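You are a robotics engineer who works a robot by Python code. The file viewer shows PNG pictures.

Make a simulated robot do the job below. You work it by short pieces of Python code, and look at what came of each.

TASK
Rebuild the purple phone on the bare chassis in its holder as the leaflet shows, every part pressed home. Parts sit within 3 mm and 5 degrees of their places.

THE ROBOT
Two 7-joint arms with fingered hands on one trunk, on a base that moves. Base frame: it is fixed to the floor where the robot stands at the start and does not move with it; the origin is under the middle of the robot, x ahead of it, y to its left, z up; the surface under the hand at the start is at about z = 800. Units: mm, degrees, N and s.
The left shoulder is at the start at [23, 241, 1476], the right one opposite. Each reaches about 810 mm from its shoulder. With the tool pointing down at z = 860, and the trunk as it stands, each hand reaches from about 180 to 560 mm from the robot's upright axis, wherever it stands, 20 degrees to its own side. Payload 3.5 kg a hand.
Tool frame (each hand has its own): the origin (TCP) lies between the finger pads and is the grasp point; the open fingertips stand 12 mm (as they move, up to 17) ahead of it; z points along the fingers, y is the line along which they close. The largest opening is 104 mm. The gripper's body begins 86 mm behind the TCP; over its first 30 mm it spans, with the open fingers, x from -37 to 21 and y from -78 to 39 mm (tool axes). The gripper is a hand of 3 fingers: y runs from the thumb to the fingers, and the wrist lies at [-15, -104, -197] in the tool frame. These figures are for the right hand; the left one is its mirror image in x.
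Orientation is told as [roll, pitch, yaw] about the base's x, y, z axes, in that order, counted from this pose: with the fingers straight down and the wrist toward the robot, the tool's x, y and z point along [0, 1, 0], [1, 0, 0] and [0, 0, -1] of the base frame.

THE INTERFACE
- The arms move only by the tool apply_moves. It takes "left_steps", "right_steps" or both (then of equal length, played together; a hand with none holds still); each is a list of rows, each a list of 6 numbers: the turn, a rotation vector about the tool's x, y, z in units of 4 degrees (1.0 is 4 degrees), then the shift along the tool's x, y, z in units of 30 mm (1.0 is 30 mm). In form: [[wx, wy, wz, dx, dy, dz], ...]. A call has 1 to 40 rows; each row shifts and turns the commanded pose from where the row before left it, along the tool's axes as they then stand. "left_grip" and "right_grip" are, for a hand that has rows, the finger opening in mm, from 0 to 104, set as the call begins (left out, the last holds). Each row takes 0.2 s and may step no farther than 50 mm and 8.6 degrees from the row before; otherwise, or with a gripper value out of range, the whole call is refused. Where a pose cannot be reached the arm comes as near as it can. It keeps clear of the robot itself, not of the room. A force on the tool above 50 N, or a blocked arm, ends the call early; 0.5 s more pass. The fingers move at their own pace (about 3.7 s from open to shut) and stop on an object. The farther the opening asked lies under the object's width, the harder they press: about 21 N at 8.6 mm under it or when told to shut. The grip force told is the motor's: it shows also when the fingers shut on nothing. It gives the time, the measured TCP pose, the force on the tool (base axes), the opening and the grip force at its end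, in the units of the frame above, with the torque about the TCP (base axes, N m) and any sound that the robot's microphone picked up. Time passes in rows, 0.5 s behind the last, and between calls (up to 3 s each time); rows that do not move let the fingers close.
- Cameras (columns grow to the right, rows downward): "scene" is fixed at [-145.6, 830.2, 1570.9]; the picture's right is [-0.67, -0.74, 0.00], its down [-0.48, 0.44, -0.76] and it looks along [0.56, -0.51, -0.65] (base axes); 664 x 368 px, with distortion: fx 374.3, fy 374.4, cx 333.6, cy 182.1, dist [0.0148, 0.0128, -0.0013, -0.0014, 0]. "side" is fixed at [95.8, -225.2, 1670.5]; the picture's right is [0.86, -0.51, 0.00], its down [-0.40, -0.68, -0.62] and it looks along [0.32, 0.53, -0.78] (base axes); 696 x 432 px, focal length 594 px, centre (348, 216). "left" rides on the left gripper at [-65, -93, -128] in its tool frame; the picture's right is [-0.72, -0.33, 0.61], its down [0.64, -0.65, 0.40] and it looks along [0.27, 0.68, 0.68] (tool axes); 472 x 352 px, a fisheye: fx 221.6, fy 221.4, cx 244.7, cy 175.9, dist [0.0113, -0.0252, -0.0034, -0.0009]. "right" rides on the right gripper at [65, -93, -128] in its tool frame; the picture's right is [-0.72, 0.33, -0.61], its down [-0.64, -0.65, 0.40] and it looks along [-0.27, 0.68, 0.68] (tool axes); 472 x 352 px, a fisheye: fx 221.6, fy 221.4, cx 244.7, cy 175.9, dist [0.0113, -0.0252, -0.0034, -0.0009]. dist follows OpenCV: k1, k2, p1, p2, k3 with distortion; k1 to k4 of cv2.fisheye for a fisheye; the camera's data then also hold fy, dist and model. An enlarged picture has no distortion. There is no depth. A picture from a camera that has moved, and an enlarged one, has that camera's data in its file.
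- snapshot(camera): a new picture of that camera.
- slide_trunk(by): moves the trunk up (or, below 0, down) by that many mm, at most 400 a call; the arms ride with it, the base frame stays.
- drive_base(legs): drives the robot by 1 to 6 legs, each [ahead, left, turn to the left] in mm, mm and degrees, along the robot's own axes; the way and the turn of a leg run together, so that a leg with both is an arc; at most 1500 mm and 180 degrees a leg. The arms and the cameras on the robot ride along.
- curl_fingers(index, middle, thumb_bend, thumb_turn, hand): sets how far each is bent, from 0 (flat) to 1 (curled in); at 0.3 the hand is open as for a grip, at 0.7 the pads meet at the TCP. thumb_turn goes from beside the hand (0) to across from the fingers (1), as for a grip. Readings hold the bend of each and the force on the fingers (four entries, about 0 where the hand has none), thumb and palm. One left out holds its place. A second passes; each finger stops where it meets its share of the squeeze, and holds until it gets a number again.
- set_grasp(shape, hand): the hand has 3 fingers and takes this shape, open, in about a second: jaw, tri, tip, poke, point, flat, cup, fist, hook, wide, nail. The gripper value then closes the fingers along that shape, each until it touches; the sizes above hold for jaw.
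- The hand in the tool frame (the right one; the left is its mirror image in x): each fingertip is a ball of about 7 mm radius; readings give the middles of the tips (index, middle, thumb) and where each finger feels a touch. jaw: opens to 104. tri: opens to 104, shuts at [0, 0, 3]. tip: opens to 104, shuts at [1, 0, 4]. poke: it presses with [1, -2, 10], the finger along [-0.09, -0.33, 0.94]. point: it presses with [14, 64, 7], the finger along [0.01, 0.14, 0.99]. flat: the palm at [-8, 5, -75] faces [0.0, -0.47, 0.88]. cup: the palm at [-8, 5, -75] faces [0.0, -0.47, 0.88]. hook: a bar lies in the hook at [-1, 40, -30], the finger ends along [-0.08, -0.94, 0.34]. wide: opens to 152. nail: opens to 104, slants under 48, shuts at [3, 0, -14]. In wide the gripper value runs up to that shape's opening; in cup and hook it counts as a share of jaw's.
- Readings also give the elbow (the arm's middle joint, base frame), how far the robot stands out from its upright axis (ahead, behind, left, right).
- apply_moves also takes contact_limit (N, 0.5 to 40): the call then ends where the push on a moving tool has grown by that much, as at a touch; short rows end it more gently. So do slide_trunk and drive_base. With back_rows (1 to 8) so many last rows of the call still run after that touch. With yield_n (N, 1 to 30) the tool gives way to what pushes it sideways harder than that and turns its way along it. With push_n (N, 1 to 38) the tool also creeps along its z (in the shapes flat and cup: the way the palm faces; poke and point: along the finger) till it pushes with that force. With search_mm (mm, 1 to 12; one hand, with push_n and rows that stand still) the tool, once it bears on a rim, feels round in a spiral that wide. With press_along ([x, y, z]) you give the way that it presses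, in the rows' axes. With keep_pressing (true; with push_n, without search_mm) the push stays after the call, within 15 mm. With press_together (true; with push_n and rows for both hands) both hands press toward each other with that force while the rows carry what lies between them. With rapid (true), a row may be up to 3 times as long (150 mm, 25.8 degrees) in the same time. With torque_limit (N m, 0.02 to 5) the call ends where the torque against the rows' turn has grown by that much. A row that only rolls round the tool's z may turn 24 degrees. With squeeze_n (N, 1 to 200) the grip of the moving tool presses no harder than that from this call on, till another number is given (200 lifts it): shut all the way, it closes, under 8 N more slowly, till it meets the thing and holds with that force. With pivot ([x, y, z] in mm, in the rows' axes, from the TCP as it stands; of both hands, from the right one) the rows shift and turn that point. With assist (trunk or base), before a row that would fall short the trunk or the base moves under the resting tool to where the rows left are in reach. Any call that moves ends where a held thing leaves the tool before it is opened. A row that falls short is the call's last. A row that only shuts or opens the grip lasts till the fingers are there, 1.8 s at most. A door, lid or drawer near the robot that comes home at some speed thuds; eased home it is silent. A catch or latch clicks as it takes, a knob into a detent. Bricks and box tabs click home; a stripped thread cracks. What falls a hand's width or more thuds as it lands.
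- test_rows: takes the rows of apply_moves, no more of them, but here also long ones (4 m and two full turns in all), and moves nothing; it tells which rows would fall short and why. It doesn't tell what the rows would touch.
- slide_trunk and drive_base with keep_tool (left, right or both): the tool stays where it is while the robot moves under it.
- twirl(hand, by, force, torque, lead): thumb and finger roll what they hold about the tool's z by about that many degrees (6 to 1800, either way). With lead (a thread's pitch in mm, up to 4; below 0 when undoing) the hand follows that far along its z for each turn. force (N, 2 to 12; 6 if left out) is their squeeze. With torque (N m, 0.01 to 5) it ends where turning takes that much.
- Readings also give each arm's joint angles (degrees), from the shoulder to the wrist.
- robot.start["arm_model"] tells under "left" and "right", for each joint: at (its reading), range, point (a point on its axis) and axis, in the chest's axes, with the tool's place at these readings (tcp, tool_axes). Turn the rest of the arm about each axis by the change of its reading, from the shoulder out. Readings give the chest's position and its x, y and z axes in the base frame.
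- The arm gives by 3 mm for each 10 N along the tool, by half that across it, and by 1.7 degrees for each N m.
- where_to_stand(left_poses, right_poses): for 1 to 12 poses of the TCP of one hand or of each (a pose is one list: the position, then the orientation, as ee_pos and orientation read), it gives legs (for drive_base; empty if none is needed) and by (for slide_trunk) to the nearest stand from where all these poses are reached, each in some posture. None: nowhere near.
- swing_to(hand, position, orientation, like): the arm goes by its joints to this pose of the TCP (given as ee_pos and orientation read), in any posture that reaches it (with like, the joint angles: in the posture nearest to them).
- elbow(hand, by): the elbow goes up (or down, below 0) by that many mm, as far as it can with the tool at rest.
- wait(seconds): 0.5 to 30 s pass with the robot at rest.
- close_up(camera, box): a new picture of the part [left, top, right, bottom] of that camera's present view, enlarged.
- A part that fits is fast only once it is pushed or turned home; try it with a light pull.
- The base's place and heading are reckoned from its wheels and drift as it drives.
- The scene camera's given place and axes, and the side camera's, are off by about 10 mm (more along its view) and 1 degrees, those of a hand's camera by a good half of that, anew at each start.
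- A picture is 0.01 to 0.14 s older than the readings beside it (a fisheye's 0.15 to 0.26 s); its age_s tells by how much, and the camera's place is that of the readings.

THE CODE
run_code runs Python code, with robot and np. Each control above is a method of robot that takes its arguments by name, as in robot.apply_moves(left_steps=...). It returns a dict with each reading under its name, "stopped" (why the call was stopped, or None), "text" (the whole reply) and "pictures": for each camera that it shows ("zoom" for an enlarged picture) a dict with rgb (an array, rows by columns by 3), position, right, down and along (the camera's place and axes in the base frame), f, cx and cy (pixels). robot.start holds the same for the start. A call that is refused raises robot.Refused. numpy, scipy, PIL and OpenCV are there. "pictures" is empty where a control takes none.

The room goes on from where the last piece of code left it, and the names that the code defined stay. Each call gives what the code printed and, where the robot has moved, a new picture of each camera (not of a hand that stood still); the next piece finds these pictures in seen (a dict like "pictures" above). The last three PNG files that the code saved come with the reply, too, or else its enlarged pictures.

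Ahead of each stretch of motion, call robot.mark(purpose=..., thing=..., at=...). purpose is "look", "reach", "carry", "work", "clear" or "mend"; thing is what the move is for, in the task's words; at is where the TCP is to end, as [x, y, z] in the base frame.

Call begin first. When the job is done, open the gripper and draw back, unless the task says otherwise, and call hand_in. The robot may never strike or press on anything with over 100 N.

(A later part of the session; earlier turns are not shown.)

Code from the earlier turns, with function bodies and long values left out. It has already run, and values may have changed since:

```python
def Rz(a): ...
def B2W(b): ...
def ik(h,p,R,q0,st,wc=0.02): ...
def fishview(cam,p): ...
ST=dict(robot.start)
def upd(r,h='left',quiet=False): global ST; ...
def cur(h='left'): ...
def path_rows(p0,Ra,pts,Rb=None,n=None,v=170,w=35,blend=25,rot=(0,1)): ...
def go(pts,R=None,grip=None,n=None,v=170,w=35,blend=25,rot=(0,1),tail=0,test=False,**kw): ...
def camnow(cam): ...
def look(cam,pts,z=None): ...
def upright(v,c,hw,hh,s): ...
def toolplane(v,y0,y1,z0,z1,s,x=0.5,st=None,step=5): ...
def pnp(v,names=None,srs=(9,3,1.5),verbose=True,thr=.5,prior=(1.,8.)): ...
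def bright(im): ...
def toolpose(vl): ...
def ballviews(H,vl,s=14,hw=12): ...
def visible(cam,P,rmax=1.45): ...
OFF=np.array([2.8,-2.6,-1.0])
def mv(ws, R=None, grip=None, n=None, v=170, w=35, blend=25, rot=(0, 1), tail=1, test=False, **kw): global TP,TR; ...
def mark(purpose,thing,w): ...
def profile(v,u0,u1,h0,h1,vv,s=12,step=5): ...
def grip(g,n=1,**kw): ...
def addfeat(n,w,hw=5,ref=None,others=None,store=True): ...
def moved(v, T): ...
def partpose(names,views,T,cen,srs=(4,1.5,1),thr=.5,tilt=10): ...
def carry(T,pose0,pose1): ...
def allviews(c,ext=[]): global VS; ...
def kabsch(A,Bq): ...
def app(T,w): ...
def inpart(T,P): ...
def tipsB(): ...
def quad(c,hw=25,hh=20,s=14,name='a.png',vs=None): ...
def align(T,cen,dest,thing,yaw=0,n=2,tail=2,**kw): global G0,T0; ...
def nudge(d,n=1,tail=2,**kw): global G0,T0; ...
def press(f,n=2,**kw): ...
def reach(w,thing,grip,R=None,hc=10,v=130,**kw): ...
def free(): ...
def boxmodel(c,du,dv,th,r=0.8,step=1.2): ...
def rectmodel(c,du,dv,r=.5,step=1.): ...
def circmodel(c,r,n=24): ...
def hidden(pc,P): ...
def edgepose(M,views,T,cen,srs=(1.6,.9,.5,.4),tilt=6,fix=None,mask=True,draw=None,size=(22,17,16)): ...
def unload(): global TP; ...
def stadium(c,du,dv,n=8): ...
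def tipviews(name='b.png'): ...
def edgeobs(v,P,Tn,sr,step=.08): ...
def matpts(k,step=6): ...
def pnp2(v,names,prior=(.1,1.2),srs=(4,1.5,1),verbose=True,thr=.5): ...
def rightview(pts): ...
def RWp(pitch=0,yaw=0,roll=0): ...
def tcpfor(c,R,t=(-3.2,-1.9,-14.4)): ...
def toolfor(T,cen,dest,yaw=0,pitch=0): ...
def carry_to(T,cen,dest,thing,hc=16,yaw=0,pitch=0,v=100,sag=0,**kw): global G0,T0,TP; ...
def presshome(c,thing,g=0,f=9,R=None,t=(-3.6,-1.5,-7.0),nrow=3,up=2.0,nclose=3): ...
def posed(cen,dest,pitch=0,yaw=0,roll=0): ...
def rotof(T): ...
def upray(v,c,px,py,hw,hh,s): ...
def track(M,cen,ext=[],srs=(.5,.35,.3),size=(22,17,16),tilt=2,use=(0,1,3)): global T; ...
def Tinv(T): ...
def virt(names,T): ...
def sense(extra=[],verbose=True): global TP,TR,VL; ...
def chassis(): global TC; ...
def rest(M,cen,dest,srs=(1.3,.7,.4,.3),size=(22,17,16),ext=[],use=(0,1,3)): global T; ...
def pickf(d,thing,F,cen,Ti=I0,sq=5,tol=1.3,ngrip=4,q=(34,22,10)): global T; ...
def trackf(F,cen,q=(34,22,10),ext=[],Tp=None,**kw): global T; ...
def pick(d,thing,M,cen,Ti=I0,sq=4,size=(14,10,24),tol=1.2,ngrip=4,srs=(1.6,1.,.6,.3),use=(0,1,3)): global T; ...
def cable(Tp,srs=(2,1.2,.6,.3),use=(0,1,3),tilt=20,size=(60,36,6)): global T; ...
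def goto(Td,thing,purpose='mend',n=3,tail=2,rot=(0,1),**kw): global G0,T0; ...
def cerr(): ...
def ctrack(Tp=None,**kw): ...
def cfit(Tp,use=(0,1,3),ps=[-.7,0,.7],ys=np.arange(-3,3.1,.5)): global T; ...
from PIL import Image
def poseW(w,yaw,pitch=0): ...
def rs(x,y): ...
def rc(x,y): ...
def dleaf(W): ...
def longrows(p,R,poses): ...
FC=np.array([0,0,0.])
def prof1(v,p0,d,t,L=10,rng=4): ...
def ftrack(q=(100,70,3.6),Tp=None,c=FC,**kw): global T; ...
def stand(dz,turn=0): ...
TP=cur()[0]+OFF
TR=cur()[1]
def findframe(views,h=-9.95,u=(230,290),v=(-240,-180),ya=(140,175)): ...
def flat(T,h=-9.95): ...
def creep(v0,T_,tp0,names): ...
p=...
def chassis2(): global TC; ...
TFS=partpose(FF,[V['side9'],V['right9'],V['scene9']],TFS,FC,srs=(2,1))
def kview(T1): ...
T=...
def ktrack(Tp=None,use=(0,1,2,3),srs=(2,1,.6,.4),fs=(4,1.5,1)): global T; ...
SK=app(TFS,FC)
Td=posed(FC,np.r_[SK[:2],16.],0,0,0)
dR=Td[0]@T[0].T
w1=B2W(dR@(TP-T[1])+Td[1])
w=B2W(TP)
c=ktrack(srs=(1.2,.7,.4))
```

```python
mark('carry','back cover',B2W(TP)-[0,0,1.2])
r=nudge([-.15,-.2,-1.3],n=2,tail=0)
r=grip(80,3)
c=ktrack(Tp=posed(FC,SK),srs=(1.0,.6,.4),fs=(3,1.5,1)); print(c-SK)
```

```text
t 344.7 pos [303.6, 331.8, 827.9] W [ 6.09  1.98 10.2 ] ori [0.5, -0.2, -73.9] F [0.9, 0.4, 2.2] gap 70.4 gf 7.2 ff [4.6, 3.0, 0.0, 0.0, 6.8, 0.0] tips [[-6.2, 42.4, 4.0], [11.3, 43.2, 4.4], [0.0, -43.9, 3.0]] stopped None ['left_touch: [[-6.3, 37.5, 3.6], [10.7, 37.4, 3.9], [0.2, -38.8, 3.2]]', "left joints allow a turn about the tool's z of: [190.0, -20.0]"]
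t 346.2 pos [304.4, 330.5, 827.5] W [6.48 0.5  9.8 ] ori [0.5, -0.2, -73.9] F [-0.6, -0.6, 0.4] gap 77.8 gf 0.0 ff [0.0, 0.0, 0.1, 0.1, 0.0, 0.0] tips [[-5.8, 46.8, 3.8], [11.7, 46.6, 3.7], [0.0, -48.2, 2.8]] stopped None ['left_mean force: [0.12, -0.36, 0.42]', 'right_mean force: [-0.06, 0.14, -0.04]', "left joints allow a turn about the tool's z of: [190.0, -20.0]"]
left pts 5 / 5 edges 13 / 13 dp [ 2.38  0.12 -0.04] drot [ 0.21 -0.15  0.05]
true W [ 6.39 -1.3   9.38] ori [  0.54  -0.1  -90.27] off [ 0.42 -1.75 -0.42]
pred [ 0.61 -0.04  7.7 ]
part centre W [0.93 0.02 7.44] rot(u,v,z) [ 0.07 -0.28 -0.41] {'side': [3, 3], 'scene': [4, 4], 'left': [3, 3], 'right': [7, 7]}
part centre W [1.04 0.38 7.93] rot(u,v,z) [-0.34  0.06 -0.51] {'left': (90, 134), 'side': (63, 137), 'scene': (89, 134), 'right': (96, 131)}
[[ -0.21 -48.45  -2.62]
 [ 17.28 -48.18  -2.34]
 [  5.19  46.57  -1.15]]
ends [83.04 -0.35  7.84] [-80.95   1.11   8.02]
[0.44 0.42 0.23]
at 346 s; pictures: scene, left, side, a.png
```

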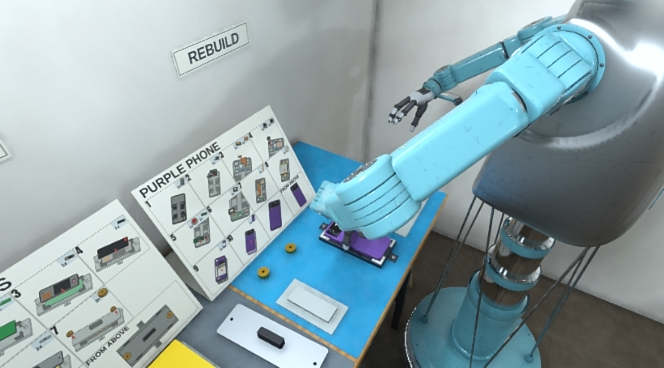

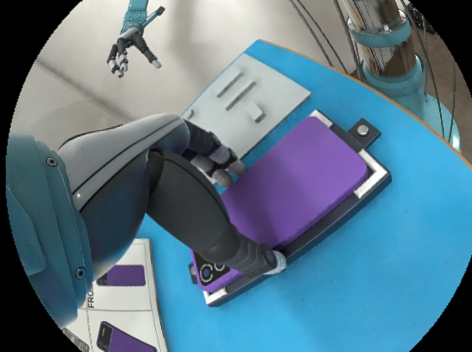

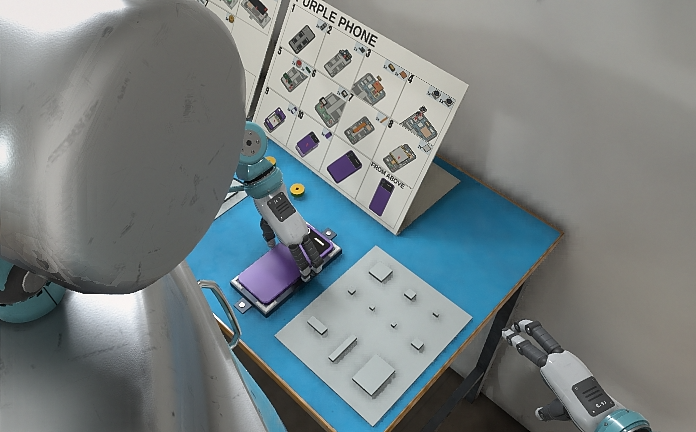

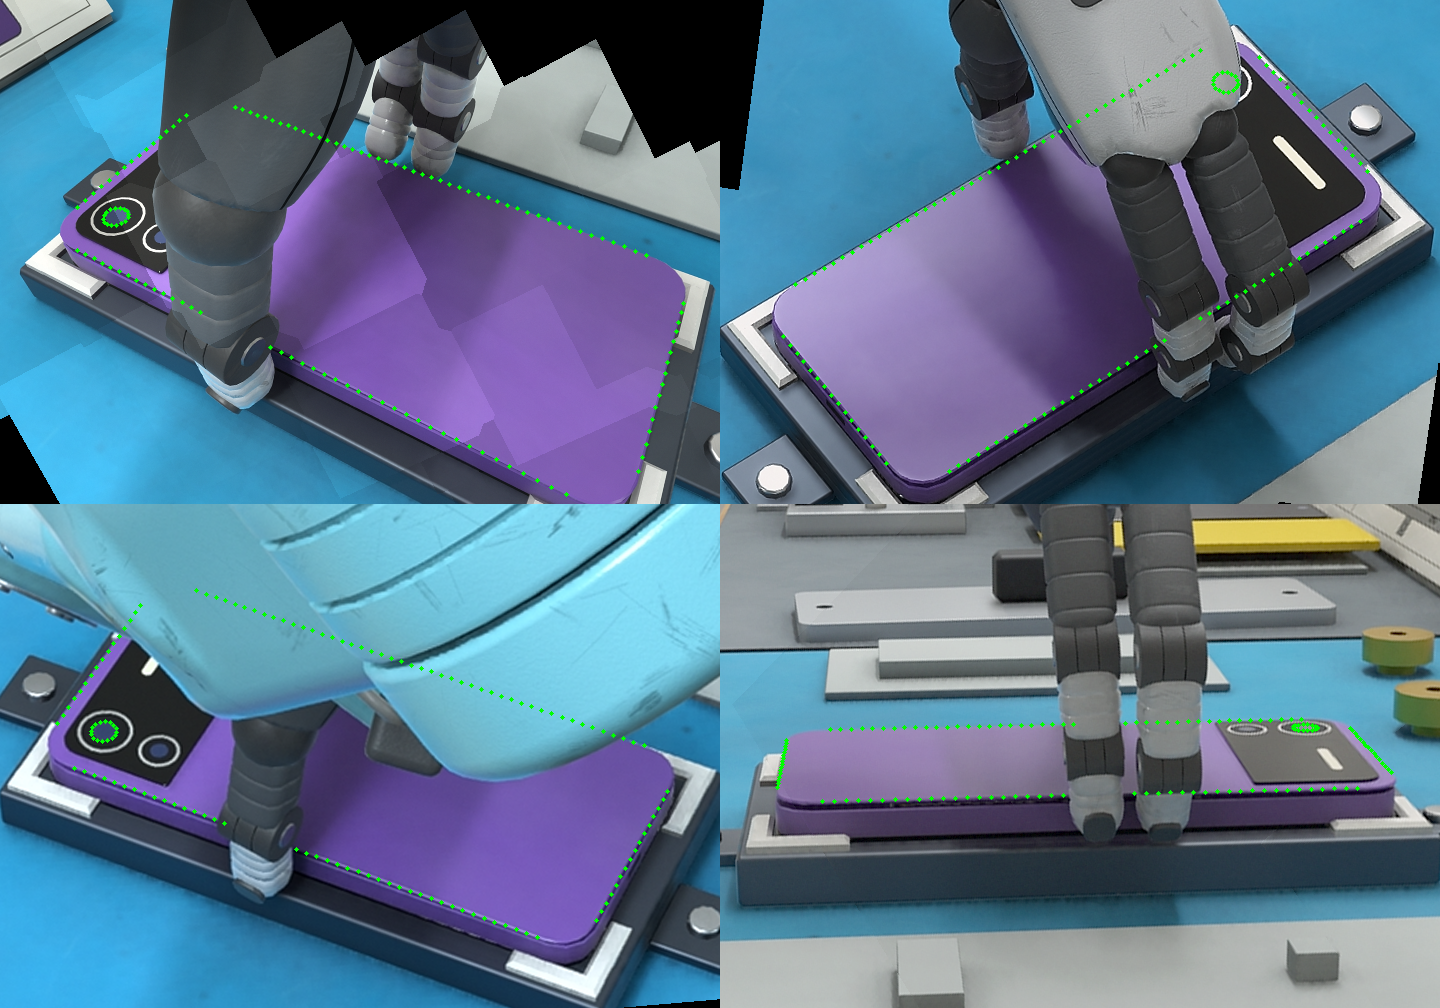

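```python
import inspect
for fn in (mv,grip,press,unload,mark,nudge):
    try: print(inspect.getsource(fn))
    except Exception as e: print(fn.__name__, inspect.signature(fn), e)
print(B2W(TP)); print(ST['text'] if 'text' in ST else ST.keys())
p=robot.snapshot('right'); p2=robot.snapshot('side')
from PIL import Image
Image.fromarray(p['pictures']['right']['rgb']).resize((944,704)).save('r.png'); Image.fromarray(p2['pictures']['side']['rgb']).save('s.png')
```

```text
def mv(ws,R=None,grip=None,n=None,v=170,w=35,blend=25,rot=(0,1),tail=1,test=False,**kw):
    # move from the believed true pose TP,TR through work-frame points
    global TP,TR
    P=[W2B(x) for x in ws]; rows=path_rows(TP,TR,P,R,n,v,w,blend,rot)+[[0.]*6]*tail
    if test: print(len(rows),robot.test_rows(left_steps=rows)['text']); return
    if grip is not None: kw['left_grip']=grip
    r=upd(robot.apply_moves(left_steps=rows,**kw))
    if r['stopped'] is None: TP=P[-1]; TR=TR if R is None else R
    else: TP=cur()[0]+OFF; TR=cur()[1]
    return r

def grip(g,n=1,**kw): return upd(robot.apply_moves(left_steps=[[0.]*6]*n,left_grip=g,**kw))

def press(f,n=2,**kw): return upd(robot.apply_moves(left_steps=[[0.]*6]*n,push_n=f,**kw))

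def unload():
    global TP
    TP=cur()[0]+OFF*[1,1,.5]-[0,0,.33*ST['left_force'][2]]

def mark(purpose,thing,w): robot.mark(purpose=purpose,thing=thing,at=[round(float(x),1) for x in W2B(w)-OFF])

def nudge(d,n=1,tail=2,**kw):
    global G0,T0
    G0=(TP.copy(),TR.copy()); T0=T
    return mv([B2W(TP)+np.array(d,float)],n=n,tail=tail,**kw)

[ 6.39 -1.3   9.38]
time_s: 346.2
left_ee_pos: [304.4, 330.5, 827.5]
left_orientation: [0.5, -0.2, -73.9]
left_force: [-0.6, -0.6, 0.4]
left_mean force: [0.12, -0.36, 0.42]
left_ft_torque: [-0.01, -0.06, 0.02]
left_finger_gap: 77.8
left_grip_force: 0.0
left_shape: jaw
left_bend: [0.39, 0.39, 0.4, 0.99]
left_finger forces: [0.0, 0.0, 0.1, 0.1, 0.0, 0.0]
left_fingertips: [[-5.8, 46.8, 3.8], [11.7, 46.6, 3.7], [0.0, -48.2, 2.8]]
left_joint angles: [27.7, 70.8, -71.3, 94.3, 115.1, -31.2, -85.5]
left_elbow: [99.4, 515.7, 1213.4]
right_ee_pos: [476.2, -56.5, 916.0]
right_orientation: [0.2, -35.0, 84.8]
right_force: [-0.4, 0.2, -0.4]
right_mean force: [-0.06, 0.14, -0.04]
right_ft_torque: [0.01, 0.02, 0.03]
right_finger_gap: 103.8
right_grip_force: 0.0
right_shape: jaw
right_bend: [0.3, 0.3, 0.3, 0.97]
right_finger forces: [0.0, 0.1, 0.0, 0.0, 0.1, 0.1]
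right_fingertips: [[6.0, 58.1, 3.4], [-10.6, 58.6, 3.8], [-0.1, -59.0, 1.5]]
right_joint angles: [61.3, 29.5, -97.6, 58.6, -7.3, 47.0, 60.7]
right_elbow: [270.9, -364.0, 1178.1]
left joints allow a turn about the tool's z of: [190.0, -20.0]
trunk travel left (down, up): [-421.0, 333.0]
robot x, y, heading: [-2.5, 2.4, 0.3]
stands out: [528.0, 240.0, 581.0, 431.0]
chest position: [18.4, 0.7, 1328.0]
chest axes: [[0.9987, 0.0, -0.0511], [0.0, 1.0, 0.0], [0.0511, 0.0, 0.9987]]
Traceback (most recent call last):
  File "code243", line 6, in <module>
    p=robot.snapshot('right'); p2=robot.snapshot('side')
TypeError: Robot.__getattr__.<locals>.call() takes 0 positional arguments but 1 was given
at 346 s; pictures: none, as the robot has not moved
```

```python
p=robot.snapshot(camera='right'); p2=robot.snapshot(camera='side'); p3=robot.snapshot(camera='left')
from PIL import Image
Image.fromarray(p['pictures']['right']['rgb']).resize((944,704)).save('r.png'); Image.fromarray(p2['pictures']['side']['rgb']).save('s.png'); Image.fromarray(p3['pictures']['left']['rgb']).resize((944,704)).save('l.png')
```

```text
at 346 s; pictures: r.png, s.png, l.png
```

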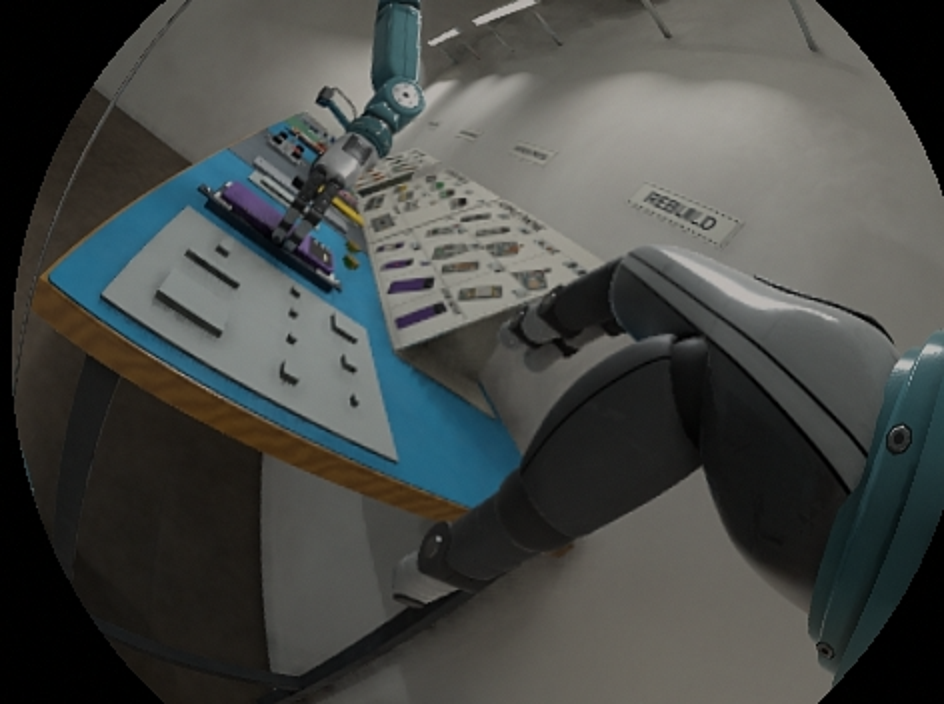

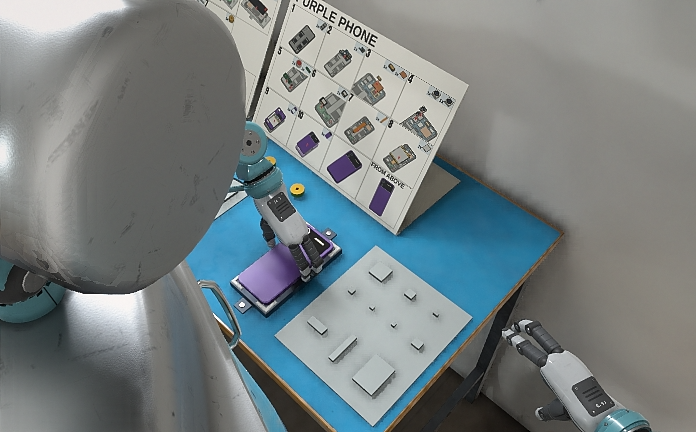

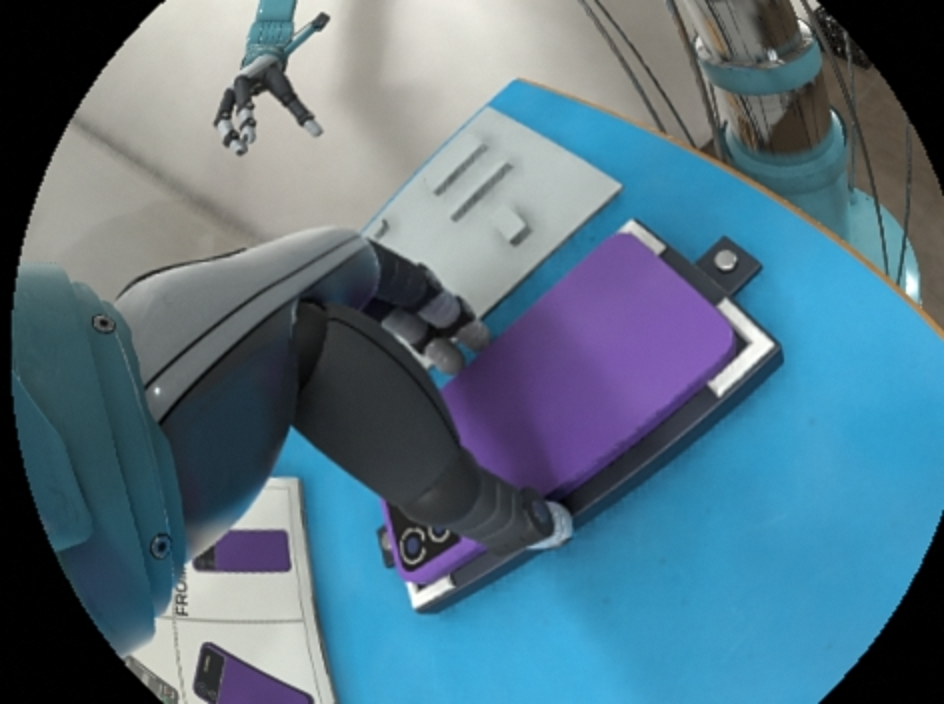

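```python
mark('work','back cover',[-0.7,0,18])
w=B2W(TP)
r=mv([w+[0,0,9],[-0.7,0,24]],n=3,blend=3,tail=0); print(r['stopped'],B2W(TP))
if r['stopped'] is None:
    r=grip(36,3); print(r['stopped'],r['left_finger_gap'],r['left_force'])
    r=press(12,3); print(r['text'][:900]); print([l for l in r['text'].split('\n') if 'heard' in l]); print(B2W(cur()[0]+OFF))
```

```text
t 347.1 pos [294.8, 331.0, 841.6] W [-2.57  3.73 23.9 ] ori [0.6, -0.1, -73.9] F [0.8, -1.0, 0.4] gap 77.8 gf 0.2 ff [0.0, 0.0, 0.0, 0.1, 0.1, 0.0] tips [[-5.8, 46.8, 3.8], [11.7, 46.6, 3.7], [0.0, -48.2, 2.8]] stopped None ["left joints allow a turn about the tool's z of: [200.0, -20.0]"]
None [-0.7 -0.  24. ]
t 349.0 pos [294.8, 330.9, 841.2] W [-2.6   3.63 23.5 ] ori [0.5, -0.2, -73.9] F [-0.5, -0.1, -0.4] gap 34.7 gf 0.0 ff [0.1, 0.1, 0.1, 0.0, 0.0, 0.1] tips [[-6.1, 25.1, 4.2], [11.0, 24.6, 3.9], [-0.4, -26.8, 3.0]] stopped None ['left_mean force: [-0.09, -0.02, 0.02]', 'right_mean force: [-0.04, -0.05, -0.15]', "left joints allow a turn about the tool's z of: [200.0, -20.0]"]
None 34.7 [-0.5, -0.1, -0.4]
t 349.9 pos [294.6, 330.8, 834.6] W [-2.82  3.59 16.9 ] ori [0.4, -0.3, -73.7] F [-1.3, 0.0, 12.4] gap 35.8 gf 0.1 ff [5.5, 0.6, 0.0, 0.0, 6.9, 0.0] tips [[-5.5, 24.1, 3.4], [10.5, 24.7, 3.9], [-0.4, -26.8, 3.0]] stopped None ['left_mean force: [-0.53, 0.13, 5.88]', 'left_touch: [[-9.8, 26.4, 12.5], [7.6, 23.5, 11.5], [-4.0, -29.8, 12.6]]', 'right_mean force: [-0.04, 0.15, -0.2]', "left joints allow a turn about the tool's z of: [200.0, -20.0]", 'heard: snap']
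time_s: 349.9
left_ee_pos: [294.6, 330.8, 834.6]
left_orientation: [0.4, -0.3, -73.7]
left_force: [-1.3, 0.0, 12.4]
left_mean force: [-0.53, 0.13, 5.88]
left_ft_torque: [0.09, 0.09, -0.04]
left_finger_gap: 35.8
left_grip_force: 0.1
left_shape: jaw
left_bend: [0.57, 0.57, 0.56, 1.0]
left_finger forces: [5.5, 0.6, 0.0, 0.0, 6.9, 0.0]
left_fingertips: [[-5.5, 24.1, 3.4], [10.5, 24.7, 3.9], [-0.4, -26.8, 3.0]]
left_touch: [[-9.8, 26.4, 12.5], [7.6, 23.5, 11.5], [-4.0, -29.8, 12.6]]
left_joint angles: [27.0, 72.6, -71.0, 97.1, 114.6, -30.4, -84.4]
left_elbow: [96.0, 519.8, 1225.4]
right_ee_pos: [475.7, -56.9, 916.1]
right_orientation: [0.1, -35.0, 84.8]
right_force: [-0.2, 0.1, -0.4]
right_mean force: [-0.04, 0.15, -0.2]
right_ft_torque: [-0.02, -0.02, 0.03]
right_finger_gap: 103.8
right_grip_force: 0.0
right_shape: jaw
right_bend: [0.3, 0.3, 0.3, 0.97]
right_finger forces: [0.0, 0.0, 0.1, 0.
['heard: snap']
[-0.88  0.3  15.9 ]
at 350 s; pictures: scene, left, side
```

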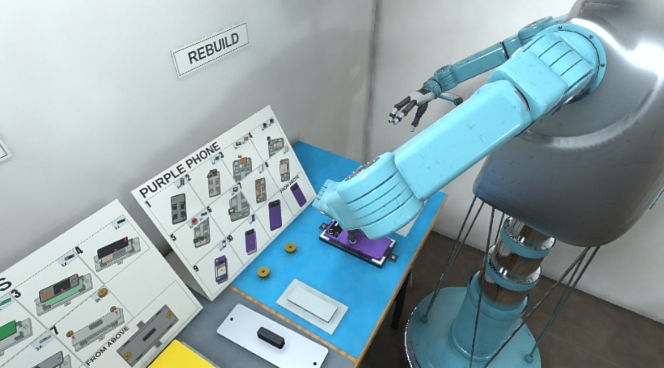

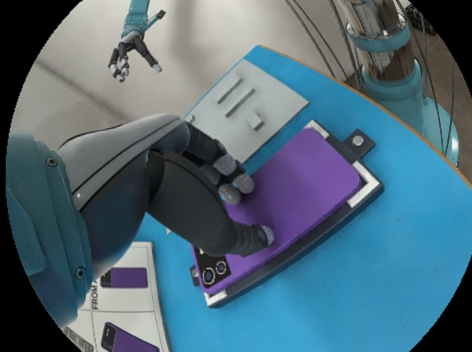

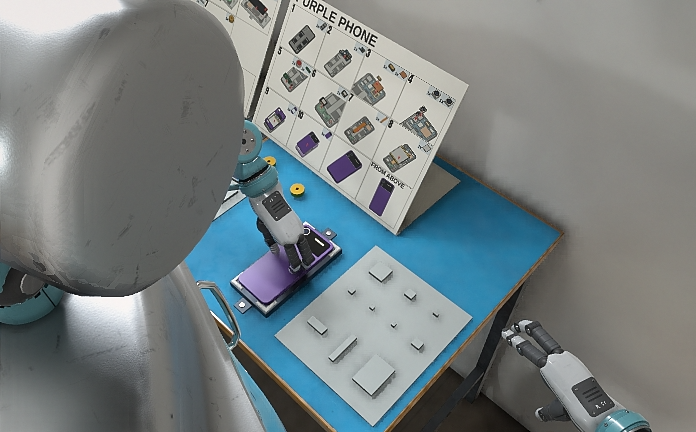

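```python
unload()
print(ktrack(Tp=posed(FC,[0.6,0,6.5]),srs=(1.2,.6,.4)))
```

```text
left pts 7 / 7 edges 47 / 47 dp [2.26 0.59 0.94] drot [ 0.18 -0.15 -0.01]
true W [-1.11 -0.03 17.53] ori [  0.42  -0.16 -90.27] off [ 2.68 -2.98  0.63]
pred [ 0.6 -0.   6.5]
part centre W [ 0.62 -0.23  6.01] rot(u,v,z) [ 0.1  -0.48 -0.29] {'side': [5, 5], 'scene': [4, 4], 'left': [3, 4], 'right': [6, 7]}
part centre W [0.68 0.14 6.54] rot(u,v,z) [-0.12 -0.06 -0.36] {'left': (90, 134), 'side': (85, 134), 'scene': (78, 134), 'right': (120, 134)}
[[ -7.22 -24.31   7.57]
 [  8.78 -24.89   7.17]
 [ -2.2   26.6    7.97]]
ends [82.68 -0.38  6.63] [-81.32   0.65   6.46]
[0.68 0.14 6.54]
at 350 s; pictures: a.png
```

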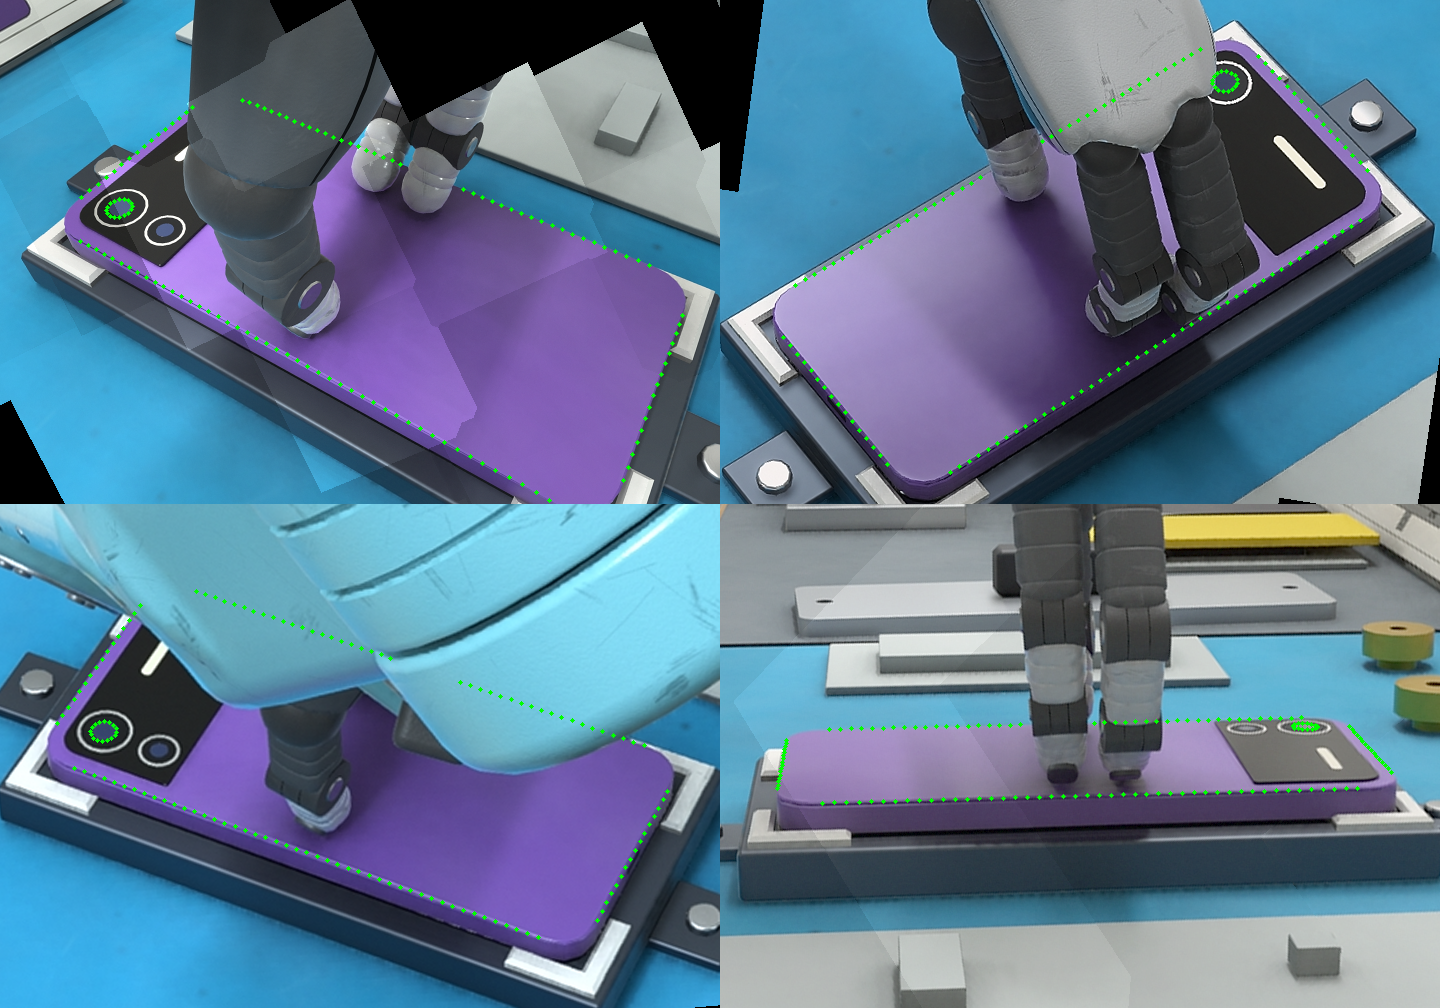

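```python
w=B2W(TP); goal=[-10,30,135]
mv([w+[0,0,45],goal],blend=25,test=True)
mark('clear','back cover',goal)
r=mv([w+[0,0,45],goal],blend=25,grip=104,n=7,tail=3); print(r['stopped'],r['left_finger_gap'],[l for l in r['text'].split('\n') if 'heard' in l])
```

```text
7 every row is in reach
left fingertips at the last pose, as now bent (base frame): [[279.0, 333.0, 944.0], [295.0, 337.0, 944.0], [271.0, 382.0, 945.0]]
t 352.0 pos [279.2, 358.4, 948.4] W [ -9.68  34.44 130.7 ] ori [0.5, -0.2, -73.9] F [-0.3, -0.7, 0.1] gap 97.4 gf 0.0 ff [0.1, 0.0, 0.0, 0.0, 0.0, 0.1] tips [[-5.7, 59.2, 2.7], [10.8, 58.3, 3.8], [0.6, -60.2, 2.2]] stopped None ['left_mean force: [-0.38, -0.32, 0.35]', 'right_mean force: [0.02, 0.17, 0.03]', "left joints allow a turn about the tool's z of: [160.0, -20.0]"]
None 97.4 []
at 352 s; pictures: scene, left, side
```

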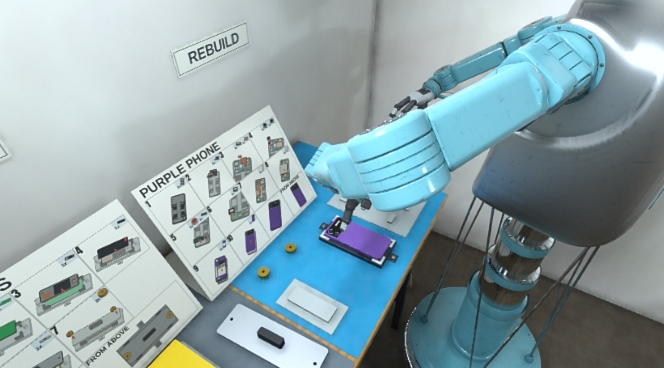

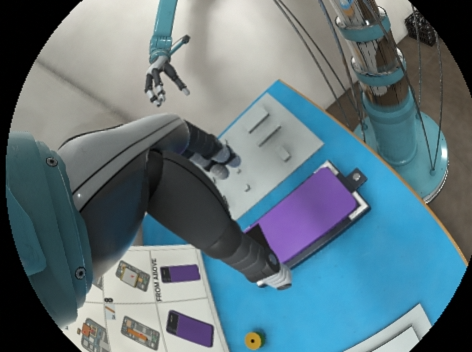

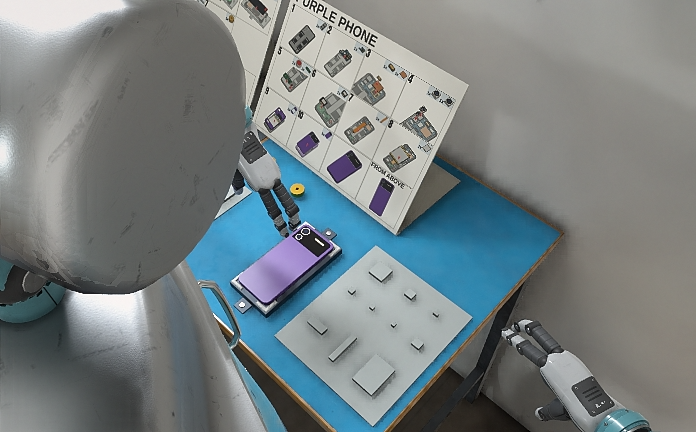

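```python
try:
    print(ktrack(Tp=posed(FC,[0.6,0,6.4]),srs=(1,.6,.4)))
except Exception as e: print('err',e)
a=robot.close_up(camera='side',box=[210,170,490,432])['pictures']['zoom']['rgb']; Image.fromarray(a).resize((a.shape[1]*2,a.shape[0]*2)).save('b.png')
a=robot.close_up(camera='side',box=[245,0,475,240])['pictures']['zoom']['rgb']; Image.fromarray(a).resize((a.shape[1]*2,a.shape[0]*2)).save('c.png')
```

```text
left pts 4 / 4 edges 59 / 59 dp [ 2.79 -0.21 -0.68] drot [ 0.1  -0.1  -0.03]
true W [ -9.03  31.07 129.53] ori [  0.44  -0.09 -90.29] off [ 1.59 -3.05 -1.17]
pred [ 0.6 -0.   6.4]
part centre W [ 0.63 -0.25  6.2 ] rot(u,v,z) [ 0.07 -0.27 -0.29] {'side': [6, 7], 'scene': [6, 6], 'left': [0, 1], 'right': [6, 7]}
part centre W [ 0.54 -0.06  6.83] rot(u,v,z) [-0.49 -0.01 -0.4 ] {'left': (60, 131), 'side': (102, 136), 'scene': (116, 140), 'right': (96, 140)}
[[-15.33 -29.17 119.81]
 [  1.18 -28.23 118.84]
 [ -9.26  90.24 121.19]]
ends [82.54 -0.63  6.85] [-81.46   0.51   6.81]
[ 0.54 -0.06  6.83]
at 359 s; pictures: a.png, b.png, c.png
```

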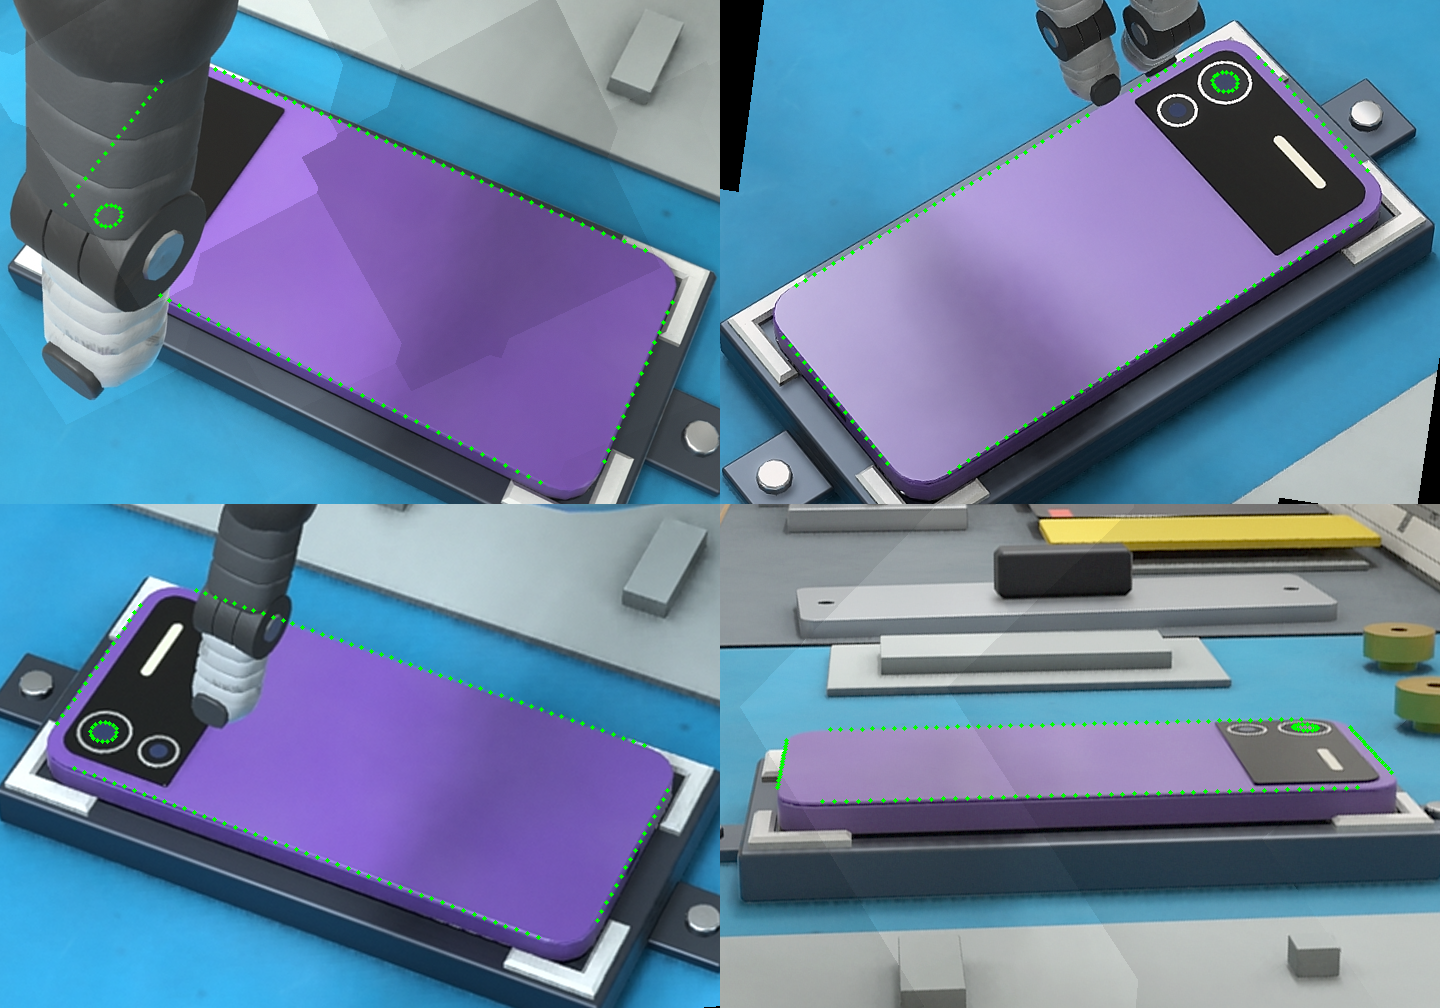

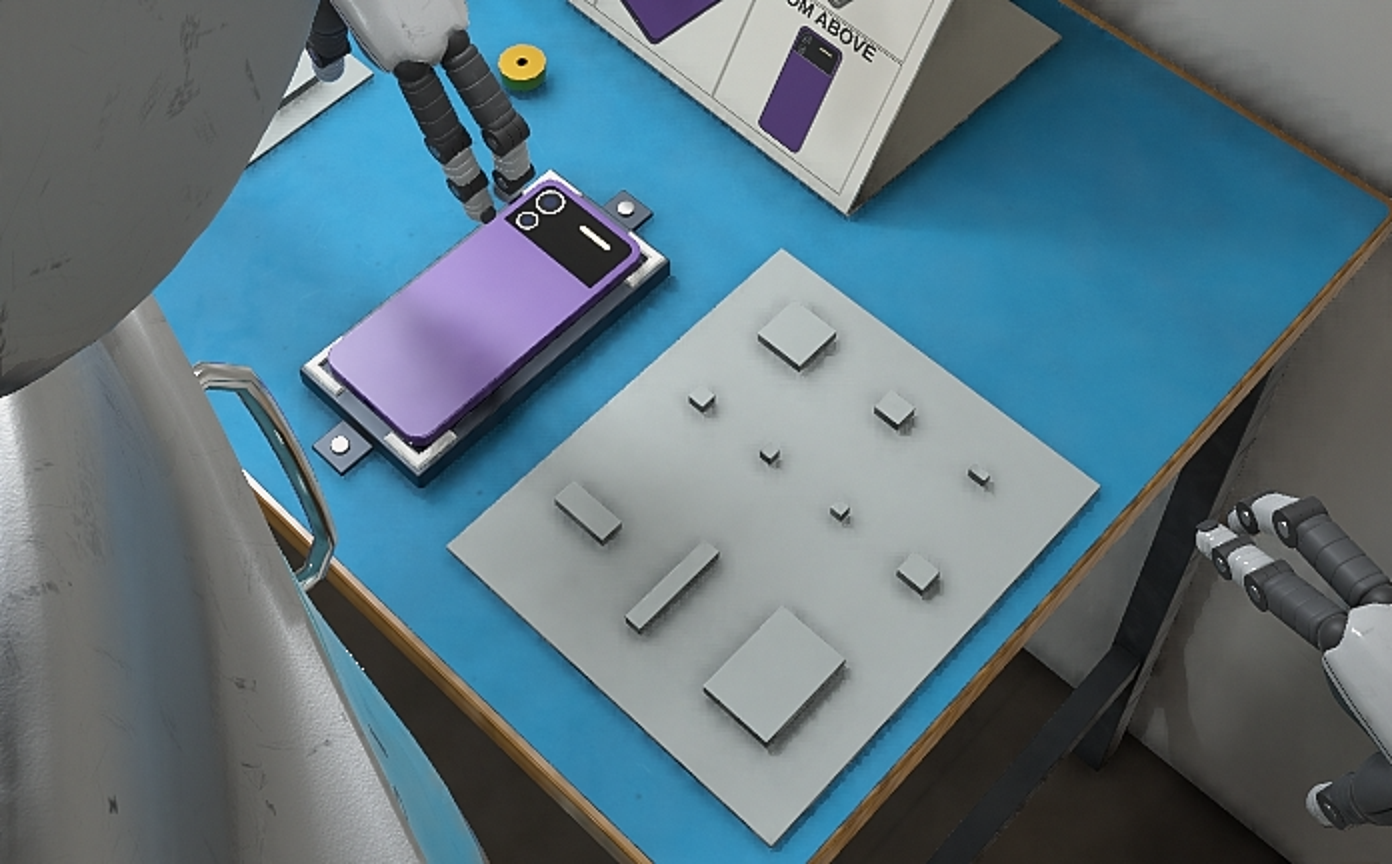

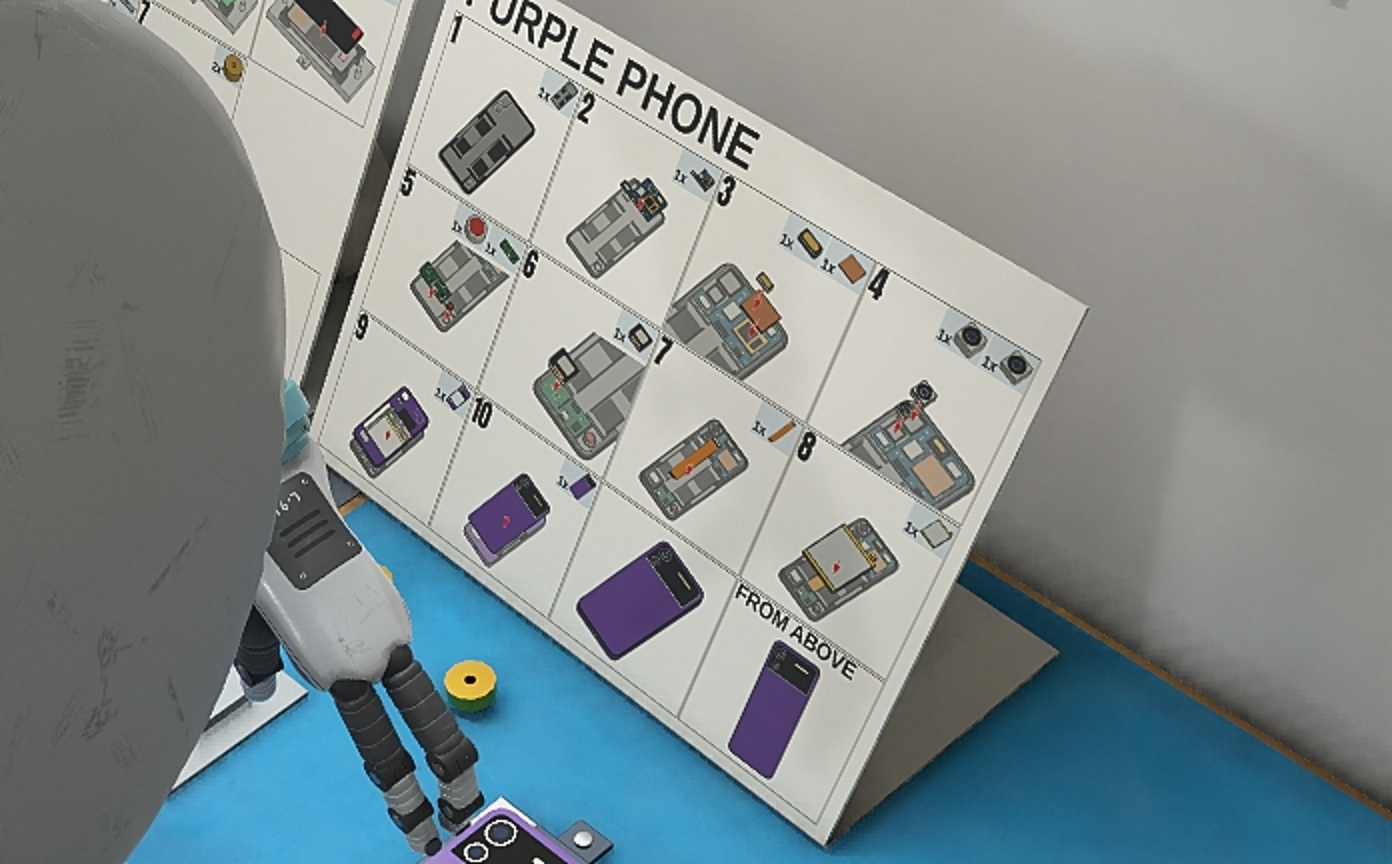

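Request:
hand_in()

```text
Handed in.
```

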